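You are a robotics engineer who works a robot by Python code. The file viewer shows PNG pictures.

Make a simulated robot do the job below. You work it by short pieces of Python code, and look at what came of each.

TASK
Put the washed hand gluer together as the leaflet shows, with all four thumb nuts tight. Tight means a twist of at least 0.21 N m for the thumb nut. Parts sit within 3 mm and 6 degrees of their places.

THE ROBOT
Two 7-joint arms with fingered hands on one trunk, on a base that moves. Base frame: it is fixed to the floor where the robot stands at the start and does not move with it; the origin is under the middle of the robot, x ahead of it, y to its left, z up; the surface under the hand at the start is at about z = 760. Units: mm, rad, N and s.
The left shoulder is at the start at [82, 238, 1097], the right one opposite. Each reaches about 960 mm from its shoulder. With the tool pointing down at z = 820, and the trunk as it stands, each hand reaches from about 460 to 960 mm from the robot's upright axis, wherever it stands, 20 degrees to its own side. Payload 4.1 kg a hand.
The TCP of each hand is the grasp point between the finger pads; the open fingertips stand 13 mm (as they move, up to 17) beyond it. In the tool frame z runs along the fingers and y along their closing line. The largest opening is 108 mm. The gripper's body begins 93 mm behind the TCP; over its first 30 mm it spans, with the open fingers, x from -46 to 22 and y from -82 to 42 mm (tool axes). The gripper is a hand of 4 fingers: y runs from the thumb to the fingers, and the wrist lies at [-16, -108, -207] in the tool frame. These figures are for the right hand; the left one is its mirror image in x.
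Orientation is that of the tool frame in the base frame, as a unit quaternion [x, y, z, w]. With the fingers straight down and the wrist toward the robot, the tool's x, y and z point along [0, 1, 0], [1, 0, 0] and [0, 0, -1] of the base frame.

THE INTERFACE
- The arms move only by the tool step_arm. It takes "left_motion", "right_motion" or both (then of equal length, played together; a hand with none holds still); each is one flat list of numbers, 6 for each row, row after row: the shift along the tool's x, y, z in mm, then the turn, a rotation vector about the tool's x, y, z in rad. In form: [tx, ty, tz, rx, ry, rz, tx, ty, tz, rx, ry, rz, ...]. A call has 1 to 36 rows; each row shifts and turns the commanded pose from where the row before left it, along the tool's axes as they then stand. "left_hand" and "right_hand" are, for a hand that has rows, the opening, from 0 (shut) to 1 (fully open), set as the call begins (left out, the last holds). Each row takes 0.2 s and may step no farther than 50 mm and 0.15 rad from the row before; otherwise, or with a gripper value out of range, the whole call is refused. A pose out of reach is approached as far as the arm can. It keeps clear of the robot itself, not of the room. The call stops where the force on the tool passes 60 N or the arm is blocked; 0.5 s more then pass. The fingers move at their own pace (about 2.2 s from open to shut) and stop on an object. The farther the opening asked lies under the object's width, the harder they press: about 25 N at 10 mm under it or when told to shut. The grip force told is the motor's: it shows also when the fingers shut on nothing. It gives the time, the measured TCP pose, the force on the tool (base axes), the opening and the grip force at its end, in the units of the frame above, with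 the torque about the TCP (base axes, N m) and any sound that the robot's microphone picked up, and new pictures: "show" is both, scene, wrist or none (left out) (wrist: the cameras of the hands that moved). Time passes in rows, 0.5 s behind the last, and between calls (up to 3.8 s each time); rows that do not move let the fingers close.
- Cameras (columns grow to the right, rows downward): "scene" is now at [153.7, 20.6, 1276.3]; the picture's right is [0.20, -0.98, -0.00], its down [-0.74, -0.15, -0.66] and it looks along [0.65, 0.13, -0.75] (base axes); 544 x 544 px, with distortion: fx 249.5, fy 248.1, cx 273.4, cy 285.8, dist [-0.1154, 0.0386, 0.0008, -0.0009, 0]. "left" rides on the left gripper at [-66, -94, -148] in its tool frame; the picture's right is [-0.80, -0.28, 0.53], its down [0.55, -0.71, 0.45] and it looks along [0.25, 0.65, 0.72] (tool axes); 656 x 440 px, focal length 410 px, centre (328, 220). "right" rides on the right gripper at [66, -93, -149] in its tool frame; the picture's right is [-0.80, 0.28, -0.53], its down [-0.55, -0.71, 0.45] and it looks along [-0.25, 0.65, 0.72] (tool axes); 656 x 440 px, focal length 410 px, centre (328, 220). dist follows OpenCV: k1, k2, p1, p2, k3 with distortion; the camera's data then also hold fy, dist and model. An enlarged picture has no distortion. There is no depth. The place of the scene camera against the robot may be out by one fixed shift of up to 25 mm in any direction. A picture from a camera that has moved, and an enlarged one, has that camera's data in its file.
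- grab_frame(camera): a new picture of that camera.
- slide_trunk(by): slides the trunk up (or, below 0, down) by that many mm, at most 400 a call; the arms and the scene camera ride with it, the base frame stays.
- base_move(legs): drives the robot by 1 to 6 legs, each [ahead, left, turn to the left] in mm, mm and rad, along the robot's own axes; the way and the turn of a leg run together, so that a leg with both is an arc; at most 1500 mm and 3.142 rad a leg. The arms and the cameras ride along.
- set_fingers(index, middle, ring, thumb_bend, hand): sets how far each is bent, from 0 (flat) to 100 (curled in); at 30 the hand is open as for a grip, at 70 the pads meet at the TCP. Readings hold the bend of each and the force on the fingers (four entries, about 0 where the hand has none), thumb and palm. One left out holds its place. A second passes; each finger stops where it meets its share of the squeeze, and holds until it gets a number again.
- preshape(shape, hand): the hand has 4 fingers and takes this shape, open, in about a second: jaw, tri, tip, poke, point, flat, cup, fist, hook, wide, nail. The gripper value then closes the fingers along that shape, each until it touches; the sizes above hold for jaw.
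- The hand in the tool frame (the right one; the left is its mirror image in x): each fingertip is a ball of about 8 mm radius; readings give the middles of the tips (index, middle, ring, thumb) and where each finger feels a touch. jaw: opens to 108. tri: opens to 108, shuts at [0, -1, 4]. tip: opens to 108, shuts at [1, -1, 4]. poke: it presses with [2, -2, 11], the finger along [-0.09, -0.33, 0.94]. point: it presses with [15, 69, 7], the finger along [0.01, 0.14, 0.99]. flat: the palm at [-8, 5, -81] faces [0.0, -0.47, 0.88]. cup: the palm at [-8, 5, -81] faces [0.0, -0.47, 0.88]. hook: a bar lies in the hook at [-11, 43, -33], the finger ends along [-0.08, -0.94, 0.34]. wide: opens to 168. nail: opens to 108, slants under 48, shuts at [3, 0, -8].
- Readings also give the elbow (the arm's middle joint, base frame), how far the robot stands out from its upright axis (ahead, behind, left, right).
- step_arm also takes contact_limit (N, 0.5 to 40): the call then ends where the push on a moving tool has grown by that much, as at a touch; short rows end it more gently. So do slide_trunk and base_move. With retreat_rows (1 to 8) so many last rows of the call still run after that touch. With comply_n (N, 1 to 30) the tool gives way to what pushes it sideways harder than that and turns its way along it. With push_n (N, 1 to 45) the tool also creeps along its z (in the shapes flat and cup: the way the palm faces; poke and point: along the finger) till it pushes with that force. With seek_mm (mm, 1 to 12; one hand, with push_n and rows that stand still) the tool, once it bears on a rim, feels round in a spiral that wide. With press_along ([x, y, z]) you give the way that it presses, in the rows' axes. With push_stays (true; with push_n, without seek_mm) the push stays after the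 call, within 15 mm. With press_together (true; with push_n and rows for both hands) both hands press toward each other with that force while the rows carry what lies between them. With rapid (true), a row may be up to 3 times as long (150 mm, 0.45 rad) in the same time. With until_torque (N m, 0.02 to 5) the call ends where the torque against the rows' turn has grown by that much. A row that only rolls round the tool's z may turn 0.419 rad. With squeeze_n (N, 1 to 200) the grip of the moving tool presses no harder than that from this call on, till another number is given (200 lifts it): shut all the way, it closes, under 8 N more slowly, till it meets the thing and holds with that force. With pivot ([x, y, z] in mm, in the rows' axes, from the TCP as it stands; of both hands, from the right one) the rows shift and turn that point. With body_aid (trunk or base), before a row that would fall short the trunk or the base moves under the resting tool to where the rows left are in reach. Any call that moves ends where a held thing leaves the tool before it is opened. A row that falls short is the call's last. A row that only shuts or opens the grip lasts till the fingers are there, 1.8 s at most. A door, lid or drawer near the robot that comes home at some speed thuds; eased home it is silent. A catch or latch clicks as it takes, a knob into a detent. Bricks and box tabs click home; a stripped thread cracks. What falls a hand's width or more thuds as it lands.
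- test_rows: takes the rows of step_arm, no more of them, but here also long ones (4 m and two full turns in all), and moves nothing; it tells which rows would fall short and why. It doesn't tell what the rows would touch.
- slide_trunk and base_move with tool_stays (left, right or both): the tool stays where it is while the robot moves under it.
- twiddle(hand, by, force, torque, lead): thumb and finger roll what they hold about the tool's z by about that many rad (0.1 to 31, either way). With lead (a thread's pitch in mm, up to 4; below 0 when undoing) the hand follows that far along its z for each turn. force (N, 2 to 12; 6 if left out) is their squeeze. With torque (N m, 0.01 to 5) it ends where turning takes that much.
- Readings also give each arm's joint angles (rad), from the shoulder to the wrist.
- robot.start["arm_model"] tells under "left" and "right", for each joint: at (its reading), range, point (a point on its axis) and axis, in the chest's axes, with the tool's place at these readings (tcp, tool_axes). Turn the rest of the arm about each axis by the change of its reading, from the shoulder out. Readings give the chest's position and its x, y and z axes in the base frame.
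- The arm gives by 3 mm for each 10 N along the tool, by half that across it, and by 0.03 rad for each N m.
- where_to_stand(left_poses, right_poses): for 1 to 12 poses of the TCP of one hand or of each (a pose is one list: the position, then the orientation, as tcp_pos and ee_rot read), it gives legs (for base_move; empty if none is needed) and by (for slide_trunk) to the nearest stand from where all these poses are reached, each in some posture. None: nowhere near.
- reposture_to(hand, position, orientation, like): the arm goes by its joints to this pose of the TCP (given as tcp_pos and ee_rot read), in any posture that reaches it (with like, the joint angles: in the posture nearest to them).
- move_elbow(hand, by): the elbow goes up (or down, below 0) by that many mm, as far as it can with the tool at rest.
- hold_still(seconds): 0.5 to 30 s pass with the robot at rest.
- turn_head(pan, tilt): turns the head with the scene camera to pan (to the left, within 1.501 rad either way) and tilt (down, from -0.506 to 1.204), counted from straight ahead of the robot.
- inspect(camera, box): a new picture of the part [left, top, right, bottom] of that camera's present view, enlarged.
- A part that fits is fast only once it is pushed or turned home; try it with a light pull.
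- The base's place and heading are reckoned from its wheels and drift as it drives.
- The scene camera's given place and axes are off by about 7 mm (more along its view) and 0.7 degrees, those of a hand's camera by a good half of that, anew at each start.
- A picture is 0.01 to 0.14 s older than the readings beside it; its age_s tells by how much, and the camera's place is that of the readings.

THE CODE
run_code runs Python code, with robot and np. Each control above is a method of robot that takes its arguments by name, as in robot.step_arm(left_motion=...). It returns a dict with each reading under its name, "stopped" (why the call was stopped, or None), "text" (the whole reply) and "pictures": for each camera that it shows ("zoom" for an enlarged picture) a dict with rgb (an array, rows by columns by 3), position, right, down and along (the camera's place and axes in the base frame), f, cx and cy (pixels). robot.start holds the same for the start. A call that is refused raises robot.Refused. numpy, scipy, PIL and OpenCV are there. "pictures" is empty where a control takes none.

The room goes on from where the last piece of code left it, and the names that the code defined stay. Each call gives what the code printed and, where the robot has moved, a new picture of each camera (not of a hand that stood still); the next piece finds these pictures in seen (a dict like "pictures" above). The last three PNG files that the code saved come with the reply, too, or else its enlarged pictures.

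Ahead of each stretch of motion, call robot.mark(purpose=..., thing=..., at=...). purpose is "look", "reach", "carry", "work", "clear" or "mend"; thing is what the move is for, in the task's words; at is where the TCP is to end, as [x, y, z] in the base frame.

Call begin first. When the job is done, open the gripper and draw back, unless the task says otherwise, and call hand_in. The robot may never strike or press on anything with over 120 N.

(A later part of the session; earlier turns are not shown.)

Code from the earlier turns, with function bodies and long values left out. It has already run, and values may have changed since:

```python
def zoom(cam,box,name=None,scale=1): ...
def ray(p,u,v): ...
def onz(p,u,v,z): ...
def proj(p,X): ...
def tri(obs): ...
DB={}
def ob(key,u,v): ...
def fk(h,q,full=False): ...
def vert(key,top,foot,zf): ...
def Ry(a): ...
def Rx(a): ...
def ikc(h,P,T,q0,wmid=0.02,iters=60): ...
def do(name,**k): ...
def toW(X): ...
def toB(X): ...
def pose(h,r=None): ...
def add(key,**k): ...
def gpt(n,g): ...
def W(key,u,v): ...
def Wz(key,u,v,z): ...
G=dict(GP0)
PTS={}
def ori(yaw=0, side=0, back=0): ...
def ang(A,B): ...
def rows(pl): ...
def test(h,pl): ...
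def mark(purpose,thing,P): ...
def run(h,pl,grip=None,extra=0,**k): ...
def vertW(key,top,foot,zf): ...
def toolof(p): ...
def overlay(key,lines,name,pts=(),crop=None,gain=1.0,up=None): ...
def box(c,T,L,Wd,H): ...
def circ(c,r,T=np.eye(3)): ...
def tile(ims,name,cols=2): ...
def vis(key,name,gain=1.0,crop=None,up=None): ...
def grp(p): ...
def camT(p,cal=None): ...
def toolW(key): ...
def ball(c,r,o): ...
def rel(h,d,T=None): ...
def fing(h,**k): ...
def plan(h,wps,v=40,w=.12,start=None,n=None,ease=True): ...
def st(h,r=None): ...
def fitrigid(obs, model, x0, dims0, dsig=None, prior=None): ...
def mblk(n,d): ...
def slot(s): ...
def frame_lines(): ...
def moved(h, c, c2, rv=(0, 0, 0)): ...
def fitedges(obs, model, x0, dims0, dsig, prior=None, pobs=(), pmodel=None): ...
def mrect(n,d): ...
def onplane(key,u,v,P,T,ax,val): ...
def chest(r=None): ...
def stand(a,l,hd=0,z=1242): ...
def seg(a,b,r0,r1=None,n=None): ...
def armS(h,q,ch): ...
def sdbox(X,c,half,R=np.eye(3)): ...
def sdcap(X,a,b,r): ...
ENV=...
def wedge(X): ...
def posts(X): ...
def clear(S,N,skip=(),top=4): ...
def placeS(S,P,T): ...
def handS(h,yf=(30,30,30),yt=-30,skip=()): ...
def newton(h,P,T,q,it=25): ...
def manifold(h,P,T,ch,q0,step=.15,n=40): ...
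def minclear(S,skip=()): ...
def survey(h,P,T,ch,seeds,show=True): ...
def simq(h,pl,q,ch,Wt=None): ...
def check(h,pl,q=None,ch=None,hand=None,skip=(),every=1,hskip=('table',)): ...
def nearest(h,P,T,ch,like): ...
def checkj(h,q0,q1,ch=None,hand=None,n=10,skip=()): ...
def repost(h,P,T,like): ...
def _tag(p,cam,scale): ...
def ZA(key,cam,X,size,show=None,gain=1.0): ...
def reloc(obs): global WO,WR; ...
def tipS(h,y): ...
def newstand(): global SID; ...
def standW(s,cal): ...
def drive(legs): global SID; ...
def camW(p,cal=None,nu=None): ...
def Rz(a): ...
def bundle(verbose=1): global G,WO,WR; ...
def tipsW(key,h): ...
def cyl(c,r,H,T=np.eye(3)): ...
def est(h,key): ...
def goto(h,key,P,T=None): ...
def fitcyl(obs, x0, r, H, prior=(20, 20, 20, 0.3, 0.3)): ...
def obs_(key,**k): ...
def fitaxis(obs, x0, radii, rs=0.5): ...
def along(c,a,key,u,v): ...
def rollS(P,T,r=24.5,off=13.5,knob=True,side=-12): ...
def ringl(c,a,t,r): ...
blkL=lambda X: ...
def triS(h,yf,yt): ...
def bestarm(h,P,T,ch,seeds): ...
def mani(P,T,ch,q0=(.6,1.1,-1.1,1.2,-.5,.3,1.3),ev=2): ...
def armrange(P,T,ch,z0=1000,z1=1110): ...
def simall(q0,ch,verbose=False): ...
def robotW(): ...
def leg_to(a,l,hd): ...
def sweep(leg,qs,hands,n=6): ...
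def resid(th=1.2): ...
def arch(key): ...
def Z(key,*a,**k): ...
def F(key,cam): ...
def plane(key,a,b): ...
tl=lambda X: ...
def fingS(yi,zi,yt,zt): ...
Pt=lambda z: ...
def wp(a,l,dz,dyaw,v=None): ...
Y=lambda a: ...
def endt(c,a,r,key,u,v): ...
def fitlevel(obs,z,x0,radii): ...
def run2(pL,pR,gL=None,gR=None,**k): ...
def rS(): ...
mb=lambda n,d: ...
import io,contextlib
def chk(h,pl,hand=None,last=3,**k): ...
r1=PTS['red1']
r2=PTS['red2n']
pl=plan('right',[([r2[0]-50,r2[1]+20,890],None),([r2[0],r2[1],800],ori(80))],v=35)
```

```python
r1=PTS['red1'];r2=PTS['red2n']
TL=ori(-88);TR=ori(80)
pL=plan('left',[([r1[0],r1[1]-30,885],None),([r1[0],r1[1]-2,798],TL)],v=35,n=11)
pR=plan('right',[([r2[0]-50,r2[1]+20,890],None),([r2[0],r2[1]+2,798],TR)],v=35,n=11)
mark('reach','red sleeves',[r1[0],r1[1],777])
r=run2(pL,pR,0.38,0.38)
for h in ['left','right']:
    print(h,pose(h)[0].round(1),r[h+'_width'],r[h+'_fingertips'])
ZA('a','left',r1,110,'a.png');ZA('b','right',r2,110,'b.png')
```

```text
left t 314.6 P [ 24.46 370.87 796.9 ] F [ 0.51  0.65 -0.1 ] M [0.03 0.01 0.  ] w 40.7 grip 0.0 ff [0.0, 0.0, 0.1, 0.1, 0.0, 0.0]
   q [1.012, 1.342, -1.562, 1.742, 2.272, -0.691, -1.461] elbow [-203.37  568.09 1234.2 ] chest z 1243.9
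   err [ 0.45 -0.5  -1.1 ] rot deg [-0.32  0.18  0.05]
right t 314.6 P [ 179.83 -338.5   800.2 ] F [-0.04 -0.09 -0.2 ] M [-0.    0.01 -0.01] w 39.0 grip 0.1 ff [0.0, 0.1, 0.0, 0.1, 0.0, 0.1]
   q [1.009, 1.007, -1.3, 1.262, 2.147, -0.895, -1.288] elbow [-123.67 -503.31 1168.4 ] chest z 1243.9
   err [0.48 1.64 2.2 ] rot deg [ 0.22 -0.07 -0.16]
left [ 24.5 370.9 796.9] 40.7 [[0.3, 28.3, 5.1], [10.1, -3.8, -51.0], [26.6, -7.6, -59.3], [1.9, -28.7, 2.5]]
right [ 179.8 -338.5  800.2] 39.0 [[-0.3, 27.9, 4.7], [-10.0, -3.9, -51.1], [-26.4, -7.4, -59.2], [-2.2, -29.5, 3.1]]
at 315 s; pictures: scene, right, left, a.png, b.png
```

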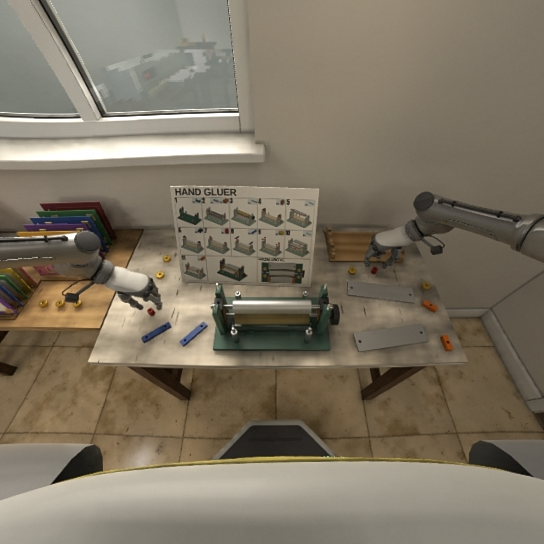

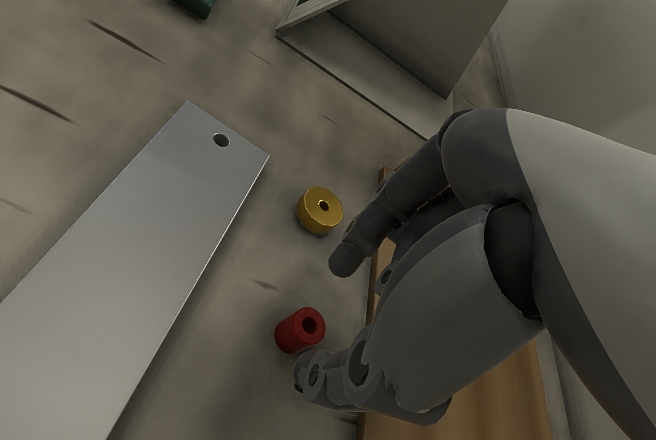

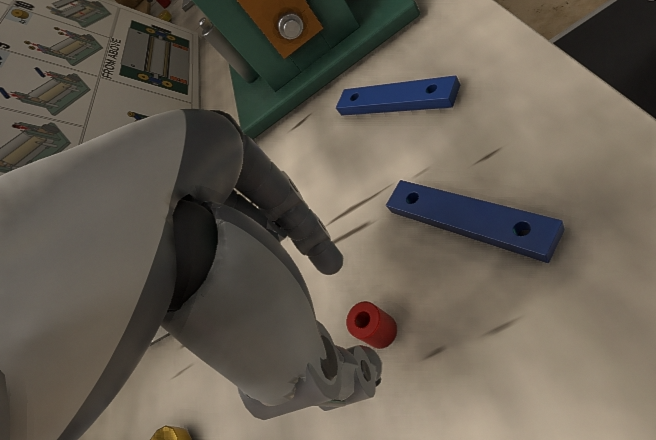

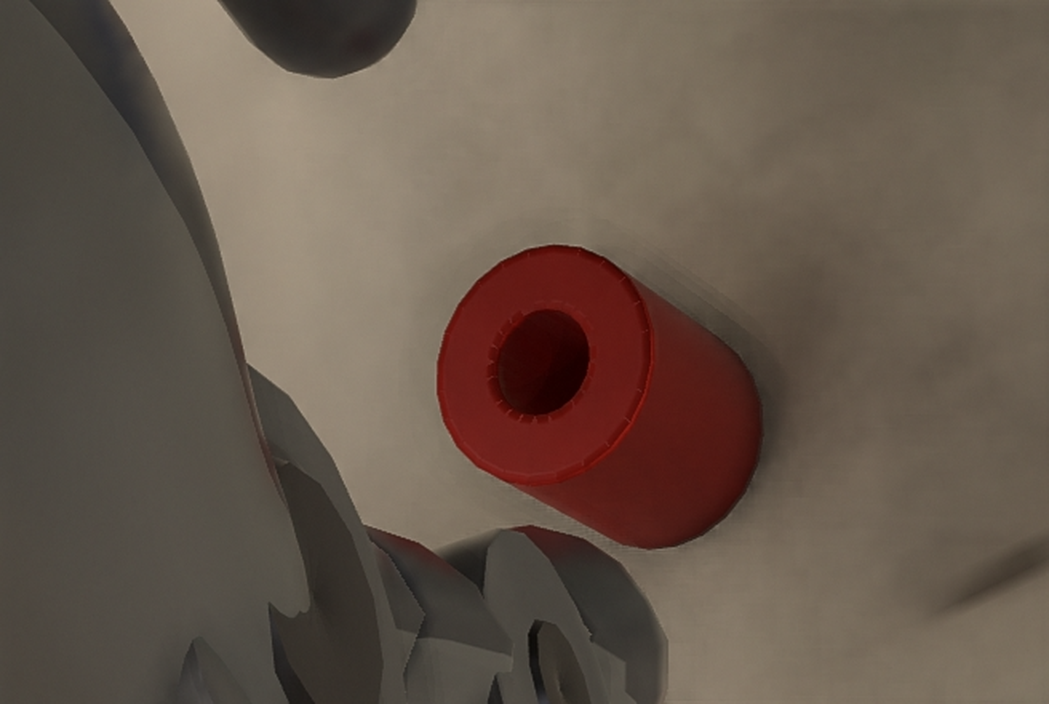

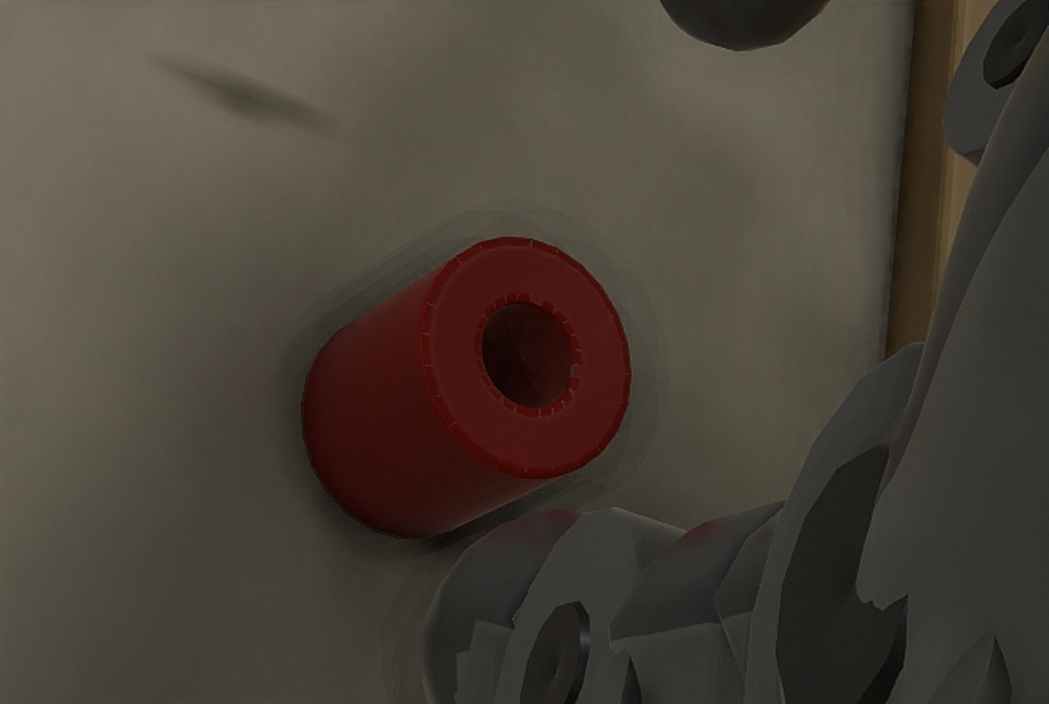

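```python
tl=fitcyl([('a','top',[(555,244),(438,370),(527,486),(653,340),(470,288),(625,272),(622,440),(462,450)]),('a','bot',[(762,420),(745,365),(740,500),(660,548),(700,535)])],np.r_[PTS['red1'][:2],760,0,0],9,20)
tr_=fitcyl([('b','top',[(512,236),(420,335),(530,478),(631,372),(585,268),(447,262),(455,430),(603,448)]),('b','bot',[(302,410),(320,355),(325,490),(410,539),(365,525)])],np.r_[PTS['red2n'][:2],760,0,0],9,20)
print(tl,tr_)
for key,uv,h in [('a',(544,365),'left'),('b',(527,356),'right')]:
    X=Wz(key,*uv,780);P,T=toolW(key);print(h,X.round(1),'tool',P.round(1),'in tool',(T.T@(X-P)).round(1),pose(h)[0].round(1))
Z('bars','left',[320,60,600,275],'c.png')
```

```text
Traceback (most recent call last):
  File "code197", line 1, in <module>
    tl=fitcyl([('a','top',[(555,244),(438,370),(527,486),(653,340),(470,288),(625,272),(622,440),(462,450)]),('a','bot',[(762,420),(745,365),(740,500),(660,548),(700,535)])],np.r_[PTS['red1'][:2],760,0,0],9,20)
  File "code64", line 14, in fitcyl
    s=least_squares(res,np.r_[x0,0,0]);sd=np.sqrt(np.diag(np.linalg.inv(s.jac.T@s.jac)))
  File "code64", line 13, in res
    return np.r_[np.array(o)/.25,(x-np.r_[x0,0,0])/prior]
                                 ~~~~~~~~~~~~~~~~~^~~~~~
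ValueError: operands could not be broadcast together with shapes (7,) (5,)
at 315 s; pictures: none, as the robot has not moved
```

```python
tl=fitcyl([('a','top',[(555,244),(438,370),(527,486),(653,340),(470,288),(625,272),(622,440),(462,450)]),('a','bot',[(762,420),(745,365),(740,500),(660,548),(700,535)])],np.r_[PTS['red1'][:2],780],9,20)
tr_=fitcyl([('b','top',[(512,236),(420,335),(530,478),(631,372),(585,268),(447,262),(455,430),(603,448)]),('b','bot',[(302,410),(320,355),(325,490),(410,539),(365,525)])],np.r_[PTS['red2n'][:2],780],9,20)
print(tl,tr_)
for key,uv,h in [('a',(544,365),'left'),('b',(527,356),'right')]:
    X=Wz(key,*uv,780);P,T=toolW(key);print(h,X.round(1),'tool',P.round(1),'in tool',(T.T@(X-P)).round(1),pose(h)[0].round(1))
Z('bars','left',[320,60,600,275],'c.png')
```

```text
bottom [-26.4  445.32 928.38] tilt [-20.55 -16.88] sd [1.69 1.9  3.64] [6.33 8.48] res [-0.1  -0.18  0.1   0.18 -0.21  0.06  0.22 -0.05  0.1  -0.17  0.18 -0.18  0.04]
bottom [ 111.7  -404.87  927.21] tilt [ 18.97 -20.85] sd [1.9  1.86 3.72] [7.46 6.85] res [-0.09  0.19  0.12 -0.19 -0.21  0.07  0.21 -0.06  0.1  -0.18  0.19 -0.19  0.05]
[-26.4  445.32 928.38  -0.36  -0.29] [ 111.7  -404.87  927.21    0.33   -0.36]
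left [ 23.  374.6 780. ] tool [ 24.9 370.  794.9] in tool [-1.6 -4.7 14.9] [ 24.5 370.9 796.9]
right [ 179.4 -342.3  780. ] tool [ 179.7 -339.8  800.3] in tool [-0.1 -2.7 20.3] [ 179.8 -338.5  800.2]
at 315 s; pictures: c.png
```

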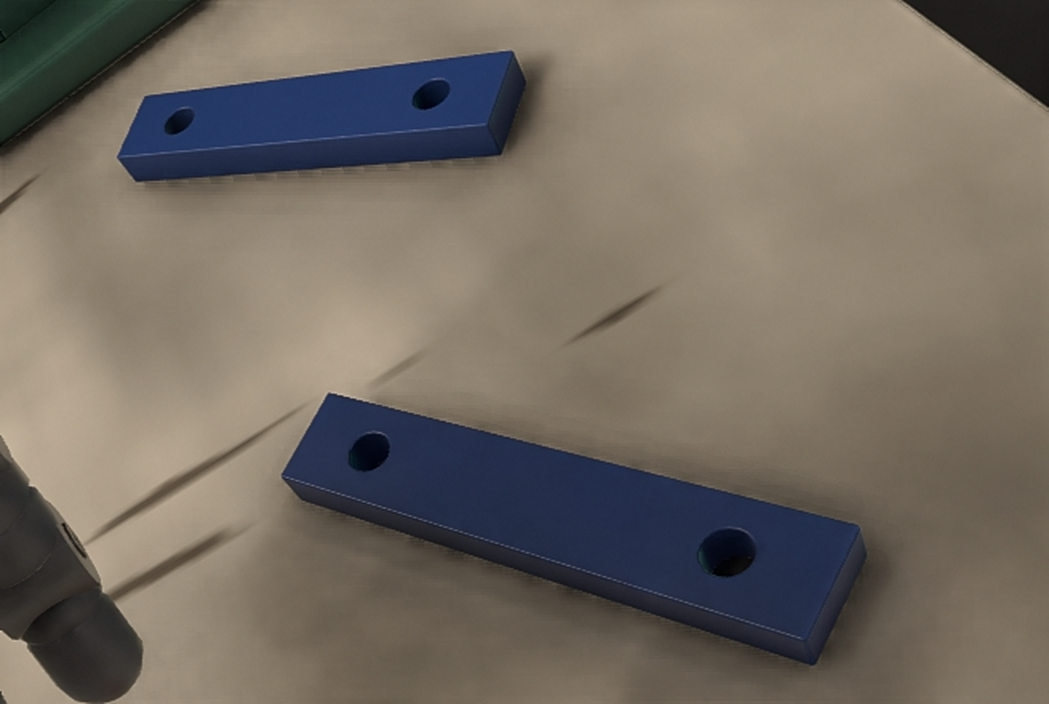

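```python
add('bars',b2b=(179,121),b2a=(431,94),b1b=(369,451),b1a=(727,552))
add('a',red1=(544,365));add('b',red2n=(527,356))
bundle(0)
for k in ['red1','red2n','b1a','b1b','b2a','b2b']:print(k,PTS[k].round(1))
for key,uv,h in [('a',(544,365),'left'),('b',(527,356),'right')]:
    X=Wz(key,*uv,780);P,T=toolW(key);print(h,X.round(1),'tool',P.round(1),'in tool',(T.T@(X-P)).round(1),pose(h)[0].round(1))
c1=[Wz('bars',*uv,768.3) for uv in [(329,393),(283,476),(807,640),(860,525)]]
print(np.round(c1,1),[np.linalg.norm(c1[i]-c1[(i+1)%4]).round(1) for i in range(4)])
c2=[Wz('bars',*uv,768.3) for uv in [(145,96),(118,156),(488,124),(513,51)]]
print(np.round(c2,1),[np.linalg.norm(c2[i]-c2[(i+1)%4]).round(1) for i in range(4)])
print('hole dia',np.linalg.norm(Wz('bars',697,556,768.3)-Wz('bars',757,549,768.3)),np.linalg.norm(Wz('bars',730,527,768.3)-Wz('bars',724,577,768.3)))
print('sleeve',np.linalg.norm(Wz('a',438,370,780)-Wz('a',653,345,780)),'hole',np.linalg.norm(Wz('a',497,368,780)-Wz('a',589,356,780)))
print('stud',np.linalg.norm(Wz('kL',613,80,917)-Wz('kL',662,62,917)))
print('pin',np.linalg.norm(Wz('kL',481,345,884)-Wz('kL',535,331,884)))
```

```text
red1 [ 24.  373.5 779.8]
red2n [ 179.4 -342.2  780.1]
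b1a [-58.8 366.5 768.7]
b1b [-23.3 318.1 768.7]
b2a [-66.8 251.4 768.6]
b2b [-22.7 210.7 768.5]
left [ 23.7 373.9 780. ] tool [ 25.2 369.7 795.5] in tool [-1.3 -4.3 15.5] [ 24.5 370.9 796.9]
right [ 179.4 -342.1  780. ] tool [ 179.7 -339.7  800.3] in tool [-0.1 -2.6 20.3] [ 179.8 -338.5  800.2]
[[-22.2 301.7 768.3]
 [ -8.4 312.2 768.3]
 [-60.1 382.6 768.3]
 [-74.1 372.  768.3]] [np.float64(17.4), np.float64(87.4), np.float64(17.6), np.float64(87.4)]
[[-18.8 194.9 768.3]
 [ -7.1 207.5 768.3]
 [-71.1 267.2 768.3]
 [-82.7 254.4 768.3]] [np.float64(17.2), np.float64(87.5), np.float64(17.3), np.float64(87.3)]
hole dia 7.632245289082159 7.721050120319833
sleeve 17.91040674361898 hole 7.660317989693407
stud 5.766686496347138
pin 7.263762730132926
at 315 s; pictures: none, as the robot has not moved
```

```python
def tgt(h,ctool,want):
    P,T=pose(h); return P+T@(np.array(ctool)-np.array(want))
PL=tgt('left',[-1.3,-4.3,15.5],[0.3,-2,-3]);PR=tgt('right',[-0.1,-2.6,20.3],[-0.3,-2,-3])
pL=plan('left',[(PL,None)],n=3);pR=plan('right',[(PR,None)],n=3)
r=run2(pL,pR)
r=run2([pose('left')],[pose('right')],0,0,squeeze_n=12)
for h in ['left','right']:
    print(h,pose(h)[0].round(1),r[h+'_width'],r[h+'_fingertips'],r[h+'_finger forces'])
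```

```text
left t 315.5 P [ 24.04 371.29 778.1 ] F [ 0.09 -0.04 -0.6 ] M [-0.   -0.01  0.03] w 40.7 grip 0.0 ff [0.1, 0.0, 0.0, 0.0, 0.1, 0.1]
   q [0.977, 1.316, -1.552, 1.709, 2.271, -0.684, -1.485] elbow [-202.37  562.63 1223.  ] chest z 1243.9
   err [ 1.27 -1.71 -0.29] rot deg [ 0.22 -0.04 -0.  ]
right t 315.5 P [ 179.88 -340.31  775.2 ] F [-0.46  0.21  0.8 ] M [ 0.   -0.01  0.01] w 39.0 grip 0.0 ff [0.1, 0.0, 0.1, 0.0, 0.1, 0.0]
   q [0.976, 0.965, -1.283, 1.203, 2.14, -0.897, -1.33] elbow [-123.52 -494.4  1153.  ] chest z 1243.9
   err [ 0.35 -1.32 -1.7 ] rot deg [-0.11  0.03  0.  ]
Traceback (most recent call last):
  File "code200", line 6, in <module>
    r=run2([pose('left')],[pose('right')],0,0,squeeze_n=12)
  File "code165", line 5, in run2
    r=do('step_arm',left_motion=rows(pL),right_motion=rows(pR),**k)
  File "code11", line 3, in do
    r=getattr(robot,name)(**k);LAST['r']=r
Refused: motion must be a list of 6 to 216 entries
at 316 s; pictures: scene, right, left
```

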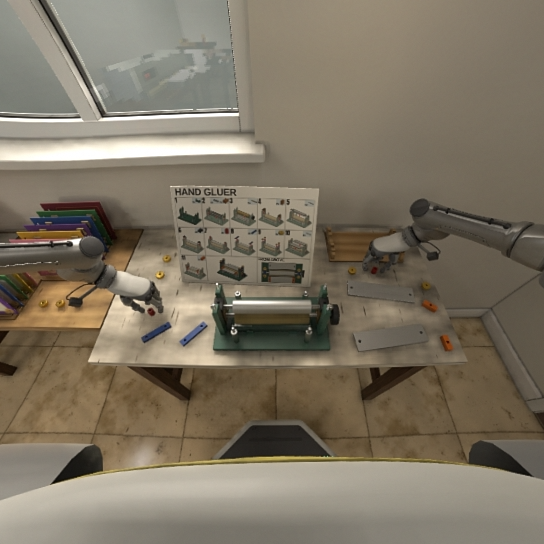

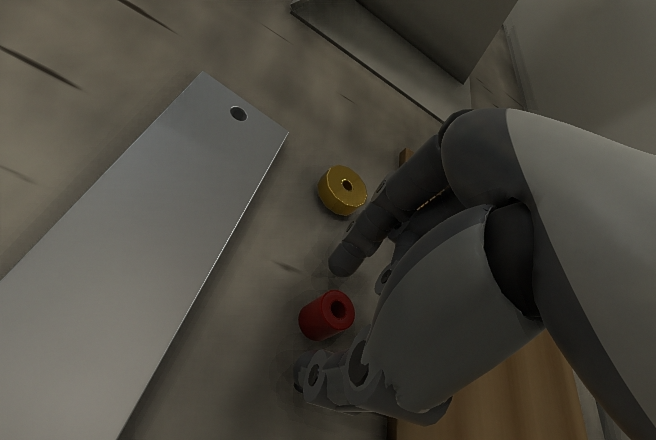

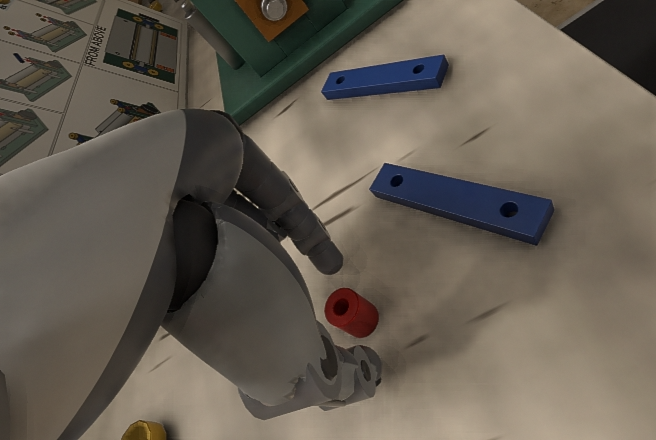

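```python
def close2(sq=12,gL=0,gR=0,**k):
    return run2([pose('left')]*2,[pose('right')]*2,gL,gR,squeeze_n=sq,**k)
r=close2(12)
for h in ['left','right']:
    print(h,pose(h)[0].round(1),r[h+'_width'],r[h+'_fingertips'],r[h+'_finger forces'])
ZA('a','left',PTS['red1'],110,'a.png');ZA('b','right',PTS['red2n'],110,'b.png')
```

```text
left t 317.6 P [ 23.73 371.32 778.  ] F [ 0.26  0.1  -0.3 ] M [ 0.03 -0.01 -0.02] w 14.0 grip 11.6 ff [10.5, 0.1, 0.0, 0.1, 10.5, 0.0]
   q [0.977, 1.316, -1.552, 1.709, 2.271, -0.684, -1.485] elbow [-202.44  562.22 1225.4 ] chest z 1243.9
   left_touch [[-1.8, 4.8, 4.8], None, None, [-0.1, -10.8, 2.4]]
   err [-0.31  0.03 -0.1 ] rot deg [0. 0. 0.]
right t 317.6 P [ 179.7  -340.23  775.5 ] F [-0.26  0.88 -0.4 ] M [ 0.02 -0.01  0.04] w 11.2 grip 11.7 ff [12.2, 0.0, 0.0, 0.0, 11.4, 0.1]
   q [0.976, 0.967, -1.283, 1.204, 2.138, -0.895, -1.328] elbow [-122.97 -497.06 1151.1 ] chest z 1243.9
   right_touch [[0.1, 7.6, 3.9], None, None, [-1.0, -9.1, 2.9]]
   err [-0.18  0.08  0.3 ] rot deg [ 0.11 -0.03 -0.  ]
left [ 23.7 371.3 778. ] 14.0 [[-1.7, 10.7, 3.5], [10.0, -4.4, -57.5], [26.8, -8.7, -64.8], [0.0, -17.0, 2.7]] [10.5, 0.1, 0.0, 0.1, 10.5, 0.0]
right [ 179.7 -340.2  775.5] 11.2 [[1.3, 13.5, 4.2], [-9.4, -3.6, -59.3], [-27.3, -6.9, -68.0], [-0.7, -14.8, 2.7]] [12.2, 0.0, 0.0, 0.0, 11.4, 0.1]
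at 318 s; pictures: scene, right, left, a.png, b.png
```

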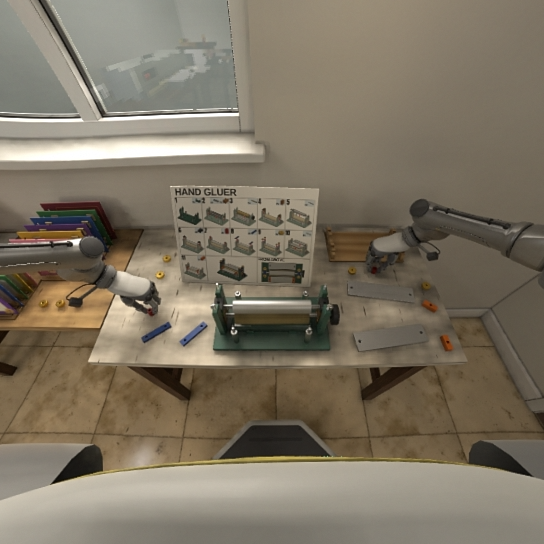

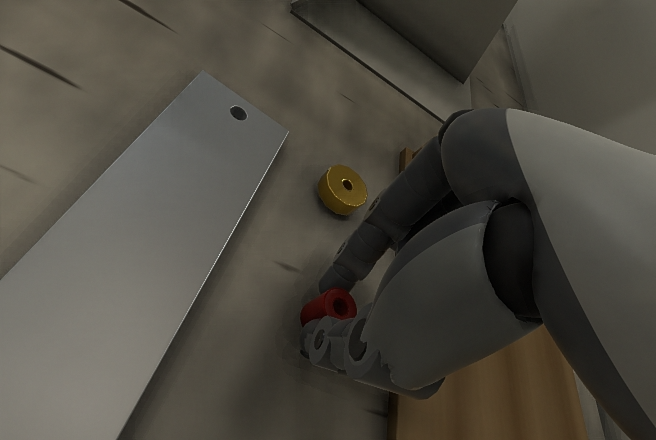

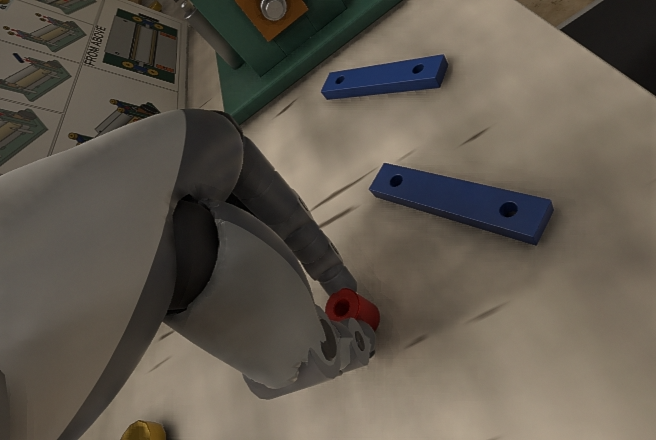

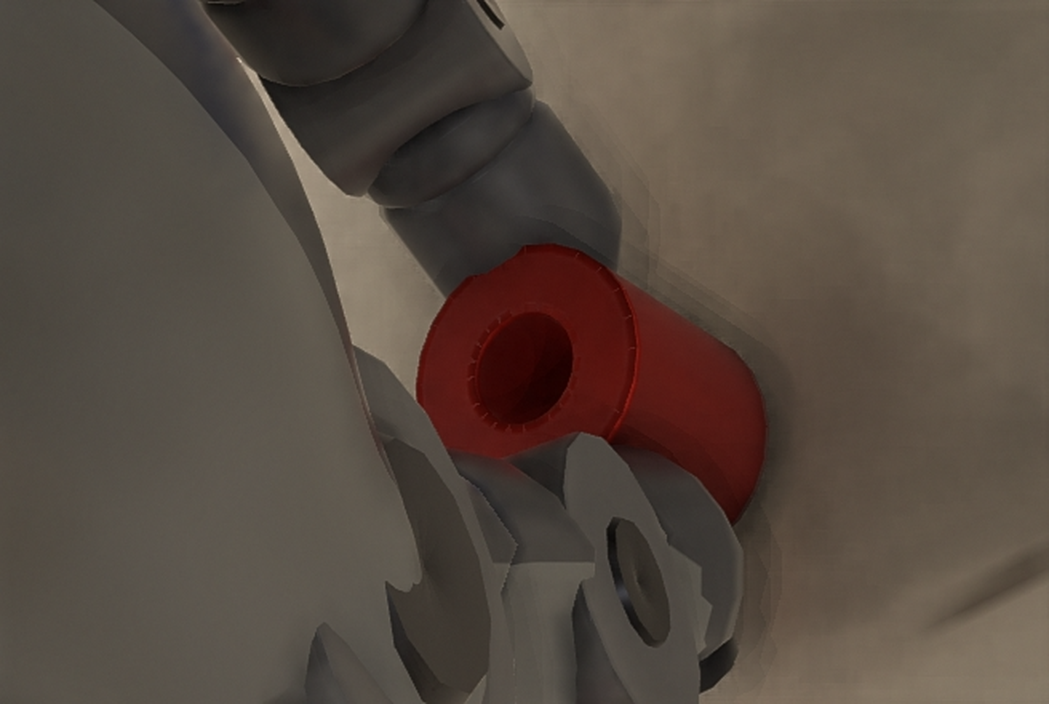

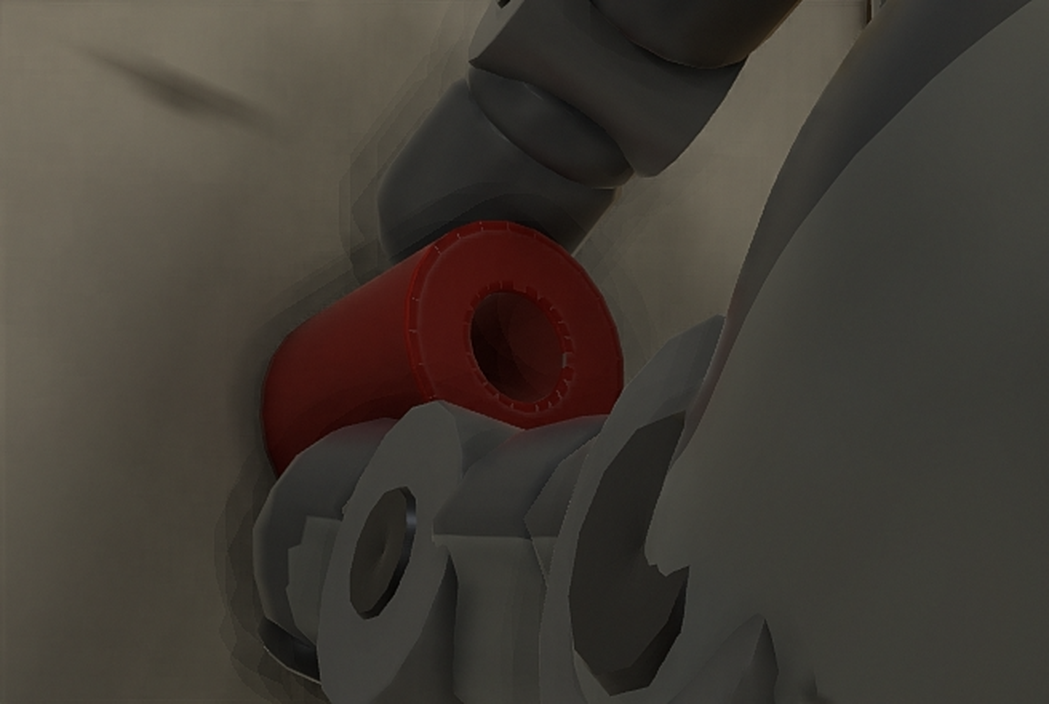

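```python
oa=[('a','top',[(548,244),(417,372),(638,345),(600,262),(628,295),(628,410),(435,318),(428,415)]),('a','bot',[(766,420),(750,368),(755,485),(740,515)]),('a','side',[(650,298),(720,340)])]
ob=[('b','top',[(490,221),(407,315),(623,370),(565,250),(600,295),(430,245),(415,375)]),('b','bot',[(262,400),(277,345),(268,455)]),('b','side',[(390,268),(310,318)])]
tl=fitcyl(oa,np.r_[PTS['red1'][:2],760],9,20,prior=(2,2,1,.2,.2))
tr_=fitcyl(ob,np.r_[PTS['red2n'][:2],760],9,20,prior=(2,2,1,.2,.2))
SL={}
for key,t,h in [('a',tl,'left'),('b',tr_,'right')]:
    P,T=toolW(key);SL[h]=T.T@(t[:3]-P);print(h,'bottom in tool',SL[h].round(1))
```

```text
Traceback (most recent call last):
  File "code202", line 3, in <module>
    tl=fitcyl(oa,np.r_[PTS['red1'][:2],760],9,20,prior=(2,2,1,.2,.2))
  File "code64", line 4, in fitcyl
    RR=[(ray(*W(k,u,v)),kind) for k,kind,uv in obs for u,v in uv]
              ~^^^^^^^
  File "code15", line 30, in W
    p,a,b=ob(key,u,v);return camW(p),a,b
          ~~^^^^^^^^^
TypeError: 'list' object is not callable
at 318 s; pictures: none, as the robot has not moved
```

```python
import linecache,re
obsR_=ob
src={}
for i in range(1,205):
    L=linecache.getlines('code%d'%i)
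    if L: src[i]=''.join(L)
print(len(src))
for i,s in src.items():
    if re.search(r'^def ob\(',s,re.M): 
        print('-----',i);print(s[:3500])
```

```text
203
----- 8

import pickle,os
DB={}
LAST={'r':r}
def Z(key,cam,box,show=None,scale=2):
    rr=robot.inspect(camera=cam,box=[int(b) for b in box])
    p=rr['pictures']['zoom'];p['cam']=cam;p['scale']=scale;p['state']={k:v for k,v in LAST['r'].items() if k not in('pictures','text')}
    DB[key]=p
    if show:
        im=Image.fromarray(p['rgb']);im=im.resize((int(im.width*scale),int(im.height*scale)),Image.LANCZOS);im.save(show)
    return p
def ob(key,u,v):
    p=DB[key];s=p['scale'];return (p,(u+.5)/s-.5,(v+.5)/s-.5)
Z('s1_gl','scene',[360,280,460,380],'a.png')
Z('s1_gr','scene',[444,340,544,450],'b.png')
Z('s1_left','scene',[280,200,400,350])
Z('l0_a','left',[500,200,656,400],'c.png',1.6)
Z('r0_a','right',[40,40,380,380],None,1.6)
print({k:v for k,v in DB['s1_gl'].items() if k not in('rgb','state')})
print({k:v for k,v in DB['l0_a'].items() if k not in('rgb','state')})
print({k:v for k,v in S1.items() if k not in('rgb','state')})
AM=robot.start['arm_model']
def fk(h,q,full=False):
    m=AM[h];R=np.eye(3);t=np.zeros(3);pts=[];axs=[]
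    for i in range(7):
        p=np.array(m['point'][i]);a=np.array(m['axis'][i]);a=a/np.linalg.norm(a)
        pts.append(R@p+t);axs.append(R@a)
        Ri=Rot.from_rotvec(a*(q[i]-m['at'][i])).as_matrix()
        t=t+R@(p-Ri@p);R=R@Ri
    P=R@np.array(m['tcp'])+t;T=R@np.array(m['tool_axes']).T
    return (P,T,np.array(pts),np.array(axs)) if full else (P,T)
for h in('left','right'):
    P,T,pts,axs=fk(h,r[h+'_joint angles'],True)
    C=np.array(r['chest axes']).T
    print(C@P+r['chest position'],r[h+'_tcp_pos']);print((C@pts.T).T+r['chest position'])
at 318 s; pictures: none, as the robot has not moved
```

```python
def ob(key,u,v):
    p=DB[key];s=p['scale'];return (p,(u+.5)/s-.5,(v+.5)/s-.5)
import ast
def getsrc(name):
    out=None
    for i in range(1,1100):
        L=linecache.getlines('code%d'%i)
        if not L: continue
        s=''.join(L)
        try: t=ast.parse(s)
        except: continue
        for n in t.body:
            if isinstance(n,ast.FunctionDef) and n.name==name: out=ast.get_source_segment(s,n)
    return out
for n in ['ob','plan','run','run2','rows','fitcyl','toolW','camW','moved','fitrigid','fing','mark','do','ori']:
    print(getsrc(n));print()
funcs=[k for k,v in globals().items() if callable(v) and getattr(v,'__module__',None) in (None,'__main__','builtins') ]
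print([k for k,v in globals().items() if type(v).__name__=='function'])
```

```text
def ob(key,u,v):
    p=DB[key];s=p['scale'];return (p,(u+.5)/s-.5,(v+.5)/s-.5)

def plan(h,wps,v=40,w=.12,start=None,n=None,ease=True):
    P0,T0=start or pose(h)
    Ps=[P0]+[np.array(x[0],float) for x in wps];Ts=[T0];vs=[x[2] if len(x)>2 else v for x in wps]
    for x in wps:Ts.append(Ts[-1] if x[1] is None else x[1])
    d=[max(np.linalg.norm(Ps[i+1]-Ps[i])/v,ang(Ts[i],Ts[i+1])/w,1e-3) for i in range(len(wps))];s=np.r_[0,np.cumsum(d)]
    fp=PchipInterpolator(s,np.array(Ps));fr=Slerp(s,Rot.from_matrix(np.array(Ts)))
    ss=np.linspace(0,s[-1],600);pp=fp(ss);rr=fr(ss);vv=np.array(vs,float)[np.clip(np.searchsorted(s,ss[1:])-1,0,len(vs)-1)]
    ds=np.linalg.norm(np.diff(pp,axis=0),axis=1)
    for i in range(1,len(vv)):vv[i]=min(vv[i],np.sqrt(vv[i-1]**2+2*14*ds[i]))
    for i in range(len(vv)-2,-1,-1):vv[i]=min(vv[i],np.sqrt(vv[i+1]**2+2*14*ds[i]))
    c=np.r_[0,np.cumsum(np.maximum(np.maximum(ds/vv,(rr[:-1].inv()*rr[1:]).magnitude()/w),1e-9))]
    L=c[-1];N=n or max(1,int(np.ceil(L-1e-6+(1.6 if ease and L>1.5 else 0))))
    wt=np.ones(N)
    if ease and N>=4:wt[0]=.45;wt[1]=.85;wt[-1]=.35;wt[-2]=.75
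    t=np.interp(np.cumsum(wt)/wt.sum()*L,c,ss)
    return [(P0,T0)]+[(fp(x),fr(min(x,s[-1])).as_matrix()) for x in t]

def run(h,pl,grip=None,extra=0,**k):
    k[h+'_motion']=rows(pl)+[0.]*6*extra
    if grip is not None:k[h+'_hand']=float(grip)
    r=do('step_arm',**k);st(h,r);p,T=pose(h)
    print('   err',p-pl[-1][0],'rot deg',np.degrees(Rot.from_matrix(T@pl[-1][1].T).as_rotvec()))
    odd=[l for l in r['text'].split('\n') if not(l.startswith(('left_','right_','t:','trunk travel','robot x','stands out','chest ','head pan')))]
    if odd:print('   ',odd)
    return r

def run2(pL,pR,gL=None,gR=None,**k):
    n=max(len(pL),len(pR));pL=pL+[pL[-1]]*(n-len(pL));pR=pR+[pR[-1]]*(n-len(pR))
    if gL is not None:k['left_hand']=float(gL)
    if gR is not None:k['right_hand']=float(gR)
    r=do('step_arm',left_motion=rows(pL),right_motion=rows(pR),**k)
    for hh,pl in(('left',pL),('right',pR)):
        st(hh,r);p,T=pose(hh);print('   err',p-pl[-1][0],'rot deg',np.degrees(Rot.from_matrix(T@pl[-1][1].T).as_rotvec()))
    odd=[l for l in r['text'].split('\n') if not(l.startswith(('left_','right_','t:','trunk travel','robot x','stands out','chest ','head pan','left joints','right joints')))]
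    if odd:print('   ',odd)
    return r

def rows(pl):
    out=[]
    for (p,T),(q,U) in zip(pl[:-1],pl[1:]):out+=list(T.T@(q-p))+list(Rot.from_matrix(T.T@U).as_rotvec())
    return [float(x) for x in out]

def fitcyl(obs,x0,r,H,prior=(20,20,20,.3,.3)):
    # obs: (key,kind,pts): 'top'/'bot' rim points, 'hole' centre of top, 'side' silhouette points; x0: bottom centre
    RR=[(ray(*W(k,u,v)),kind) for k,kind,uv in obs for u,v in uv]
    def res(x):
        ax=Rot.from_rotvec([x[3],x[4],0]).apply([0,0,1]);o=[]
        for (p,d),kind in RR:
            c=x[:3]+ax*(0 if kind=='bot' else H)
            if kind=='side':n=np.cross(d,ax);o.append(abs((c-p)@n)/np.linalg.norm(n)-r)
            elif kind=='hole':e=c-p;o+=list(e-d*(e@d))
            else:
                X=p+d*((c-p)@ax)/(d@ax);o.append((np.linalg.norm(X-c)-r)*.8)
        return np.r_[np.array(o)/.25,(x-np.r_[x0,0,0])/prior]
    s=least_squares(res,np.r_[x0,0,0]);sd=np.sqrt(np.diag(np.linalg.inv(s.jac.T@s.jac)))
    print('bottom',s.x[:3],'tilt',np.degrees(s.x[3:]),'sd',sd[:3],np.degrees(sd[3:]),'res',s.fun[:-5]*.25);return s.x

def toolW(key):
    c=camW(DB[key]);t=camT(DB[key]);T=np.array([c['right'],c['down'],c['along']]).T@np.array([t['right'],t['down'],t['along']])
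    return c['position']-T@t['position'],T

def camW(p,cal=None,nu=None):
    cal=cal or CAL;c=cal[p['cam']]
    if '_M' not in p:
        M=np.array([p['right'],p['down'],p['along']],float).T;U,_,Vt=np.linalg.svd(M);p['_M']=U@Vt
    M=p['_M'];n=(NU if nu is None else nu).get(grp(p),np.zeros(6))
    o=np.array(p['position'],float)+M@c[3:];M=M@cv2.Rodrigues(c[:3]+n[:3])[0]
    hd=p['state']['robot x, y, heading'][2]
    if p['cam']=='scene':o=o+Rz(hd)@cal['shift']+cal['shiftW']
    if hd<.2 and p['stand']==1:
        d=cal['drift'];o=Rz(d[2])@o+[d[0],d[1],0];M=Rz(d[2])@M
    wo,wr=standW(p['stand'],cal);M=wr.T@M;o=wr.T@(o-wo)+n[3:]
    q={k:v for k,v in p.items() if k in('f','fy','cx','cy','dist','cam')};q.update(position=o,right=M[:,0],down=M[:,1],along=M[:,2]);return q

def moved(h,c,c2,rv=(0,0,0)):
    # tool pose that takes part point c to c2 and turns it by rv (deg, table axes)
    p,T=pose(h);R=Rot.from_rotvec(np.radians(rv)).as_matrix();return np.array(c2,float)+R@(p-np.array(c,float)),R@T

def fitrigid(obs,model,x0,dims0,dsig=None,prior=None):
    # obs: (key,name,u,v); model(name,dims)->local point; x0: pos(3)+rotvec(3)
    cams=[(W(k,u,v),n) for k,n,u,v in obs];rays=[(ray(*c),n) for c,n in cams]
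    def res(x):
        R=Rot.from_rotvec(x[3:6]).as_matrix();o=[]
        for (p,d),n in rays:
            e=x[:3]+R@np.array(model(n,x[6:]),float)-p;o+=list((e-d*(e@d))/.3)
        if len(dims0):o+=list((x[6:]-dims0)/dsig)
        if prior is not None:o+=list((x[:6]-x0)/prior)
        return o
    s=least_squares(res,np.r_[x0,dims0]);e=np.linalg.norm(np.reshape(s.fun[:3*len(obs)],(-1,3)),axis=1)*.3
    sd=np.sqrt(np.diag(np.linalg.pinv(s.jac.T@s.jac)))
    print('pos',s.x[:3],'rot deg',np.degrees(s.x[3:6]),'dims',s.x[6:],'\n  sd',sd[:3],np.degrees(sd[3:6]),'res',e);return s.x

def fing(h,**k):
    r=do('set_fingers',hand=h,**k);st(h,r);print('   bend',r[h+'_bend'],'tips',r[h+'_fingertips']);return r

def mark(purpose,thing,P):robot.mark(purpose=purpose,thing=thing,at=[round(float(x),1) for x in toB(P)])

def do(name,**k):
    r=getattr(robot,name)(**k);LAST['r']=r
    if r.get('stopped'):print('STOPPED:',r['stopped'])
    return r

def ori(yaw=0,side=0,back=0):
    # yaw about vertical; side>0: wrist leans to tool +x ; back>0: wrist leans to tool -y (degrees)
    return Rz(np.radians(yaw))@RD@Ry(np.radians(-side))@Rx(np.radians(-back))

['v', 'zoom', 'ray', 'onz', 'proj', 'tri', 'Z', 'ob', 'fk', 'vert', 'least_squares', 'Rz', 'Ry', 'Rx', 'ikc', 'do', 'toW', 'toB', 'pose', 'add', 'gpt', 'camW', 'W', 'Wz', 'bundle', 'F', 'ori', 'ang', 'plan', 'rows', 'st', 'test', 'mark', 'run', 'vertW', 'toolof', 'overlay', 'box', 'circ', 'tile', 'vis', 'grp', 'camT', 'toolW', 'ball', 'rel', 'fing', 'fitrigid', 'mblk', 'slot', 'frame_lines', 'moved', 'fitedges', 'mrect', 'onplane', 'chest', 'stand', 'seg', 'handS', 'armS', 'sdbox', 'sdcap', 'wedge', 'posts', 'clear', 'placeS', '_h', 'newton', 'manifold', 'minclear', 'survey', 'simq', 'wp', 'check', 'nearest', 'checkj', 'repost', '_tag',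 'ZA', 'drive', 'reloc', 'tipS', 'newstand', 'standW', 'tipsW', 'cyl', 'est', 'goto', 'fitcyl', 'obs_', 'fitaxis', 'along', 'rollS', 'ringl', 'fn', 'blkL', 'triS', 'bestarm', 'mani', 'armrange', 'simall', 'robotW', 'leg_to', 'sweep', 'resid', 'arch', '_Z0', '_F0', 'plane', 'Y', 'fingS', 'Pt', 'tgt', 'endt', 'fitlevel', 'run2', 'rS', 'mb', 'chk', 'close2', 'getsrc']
at 318 s; pictures: none, as the robot has not moved
```

```python
tl=fitcyl(oa,np.r_[PTS['red1'][:2],760],9,20,prior=(2,2,1,.2,.2))
tr_=fitcyl(obsR_,np.r_[PTS['red2n'][:2],760],9,20,prior=(2,2,1,.2,.2))
SL={}
for key,t,h in [('a',tl,'left'),('b',tr_,'right')]:
    P,T=toolW(key);SL[h]=T.T@(t[:3]-P);print(h,'bottom in tool',SL[h].round(1))
yawG=np.degrees(G['gyaw'])
TL=ori(-90+yawG);TR=ori(90+yawG)
hl=np.r_[slot('L')[:2],893]-TL@SL['left'];hr=np.r_[slot('R')[:2],893]-TR@SL['right']
print(hl,hr)
PL,_=pose('left');PR,_=pose('right')
pL=plan('left',[(PL+[0,0,25],None,20),([5,290,890],None),([hl[0],hl[1]+55,945],TL),([hl[0],hl[1]+8,938],TL,25),(hl,TL,12)],v=35,n=20)
pR=plan('right',[(PR+[0,0,25],None,20),([70,-275,890],None),([hr[0]+3,hr[1]-55,945],TR),([hr[0],hr[1]-8,938],TR,25),(hr,TR,12)],v=35,n=20)
_=chk('left',pL,hand=tipS('left',14));_=chk('right',pR,hand=tipS('right',14))
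for p in (pL,pR):print(np.round([x[0] for x in p]).astype(int).tolist())
```

```text
bottom [ 24.53 373.45 759.6 ] tilt [-1.31  0.24] sd [0.31 0.49 0.79] [1.07 0.67] res [ 0.01  0.14 -0.13 -0.02  0.02  0.03  0.09 -0.5  -0.03  0.07 -0.07  0.05 -0.23  0.01]
bottom [ 178.77 -341.52  759.47] tilt [0.24 0.13] sd [0.44 0.54 0.8 ] [1.23 0.72] res [-0.05 -0.11 -0.08 -0.01 -0.14  0.1  -0.02 -0.13  0.1  -0.1   0.02 -0.01]
left bottom in tool [ 0.  -1.8 19.5]
right bottom in tool [-0.8 -0.6 15.6]
[-11.4  141.05 912.53] [ -14.75 -126.6   908.62]
left 21 rows; min lim 0.19 min clear [(11, 'thumb', 'posts', '20'), (13, 'thumb', 'posts', '19')] q_end [ 1.38  1.21 -1.77  2.3   1.51 -0.47 -0.32]
right 21 rows; min lim 0.17 min clear [(9, 'index', 'posts', '20'), (11, 'index', 'posts', '19')] q_end [ 1.19  1.16 -1.54  2.31  1.38 -0.61 -0.2 ]
[[24, 371, 778], [24, 371, 784], [24, 371, 796], [24, 370, 811], [21, 362, 829], [18, 346, 847], [13, 328, 862], [9, 308, 877], [5, 289, 891], [1, 271, 906], [-4, 252, 921], [-8, 232, 934], [-11, 210, 943], [-11, 191, 945], [-11, 174, 944], [-11, 158, 941], [-11, 148, 937], [-11, 144, 930], [-11, 142, 922], [-11, 141, 915], [-11, 141, 913]]
[[180, -340, 776], [180, -340, 783], [180, -340, 797], [176, -338, 815], [160, -330, 835], [139, -319, 850], [117, -306, 863], [95, -293, 875], [74, -278, 887], [55, -263, 901], [35, -247, 915], [16, -230, 928], [0, -210, 939], [-11, -187, 945], [-13, -166, 944], [-14, -147, 942], [-15, -134, 937], [-15, -130, 929], [-15, -127, 919], [-15, -127, 912], [-15, -127, 909]]
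at 318 s; pictures: none, as the robot has not moved
```

```python
pL=plan('left',[(PL+[0,0,25],None,20),([3,290,885],None),([hl[0],hl[1]+55,935],TL),([hl[0],hl[1]+8,931],TL,25),(hl,TL,12)],v=35,n=18)
pR=plan('right',[(PR+[0,0,25],None,20),([65,-275,885],None),([hr[0]+1,hr[1]-60,935],TR),([hr[0],hr[1]-8,929],TR,25),(hr,TR,12)],v=35,n=18)
_=chk('left',pL,hand=tipS('left',14));_=chk('right',pR,hand=tipS('right',14))
mark('carry','red sleeves',hl)
r=run2(pL,pR,contact_limit=None) if False else run2(pL,pR)
ZA('a','left',np.r_[slot('L')[:2],895],130,'a.png');ZA('b','right',np.r_[slot('R')[:2],895],130,'b.png',gain=1.3)
Z('c','scene',[200,268,345,325],'c.png')
```

```text
left 19 rows; min lim 0.2 min clear [(11, 'thumb', 'posts', '18'), (13, 'thumb', 'posts', '17')] q_end [ 1.38  1.21 -1.77  2.3   1.51 -0.47 -0.32]
right 19 rows; min lim 0.18 min clear [(9, 'index', 'posts', '18'), (11, 'index', 'posts', '17')] q_end [ 1.19  1.16 -1.54  2.31  1.38 -0.61 -0.2 ]
STOPPED: stopped in row 13 (right hand): the held thing left the tool; the commanded pose is now the measured one
left t 320.6 P [-12.27 208.51 935.2 ] F [0.52 0.42 0.2 ] M [-0.04 -0.01 -0.04] w 12.5 grip 11.8 ff [10.4, 0.1, 0.1, 0.1, 10.4, 0.1]
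   q [1.361, 1.382, -1.684, 2.29, 1.826, -0.557, -0.668] elbow [-186.28  551.85 1315.9 ] chest z 1245.3
   left_touch [[-3.2, 7.3, 3.5], None, None, [-1.0, -9.5, 3.2]]
   heard thud
   err [-0.87 67.46 22.67] rot deg [-0.05 -0.22  0.01]
right t 320.6 P [  -7.07 -212.22  930.5 ] F [-0.85  0.06 -0.1 ] M [0.04 0.01 0.  ] w 1.7 grip 0.0 ff [0.1, 0.1, 0.0, 0.0, 0.1, 0.0]
   q [1.206, 1.363, -1.517, 2.295, 1.669, -0.611, -0.501] elbow [-190.26 -567.84 1281.  ] chest z 1245.3
   heard thud
   err [  7.68 -85.62  21.88] rot deg [-0.39 -0.15 -2.55]
    ['heard: thud', 'stopped in row 13 (right hand): the held thing left the tool; the commanded pose is now the measured one']
at 321 s; pictures: scene, right, left, a.png, b.png, c.png
```

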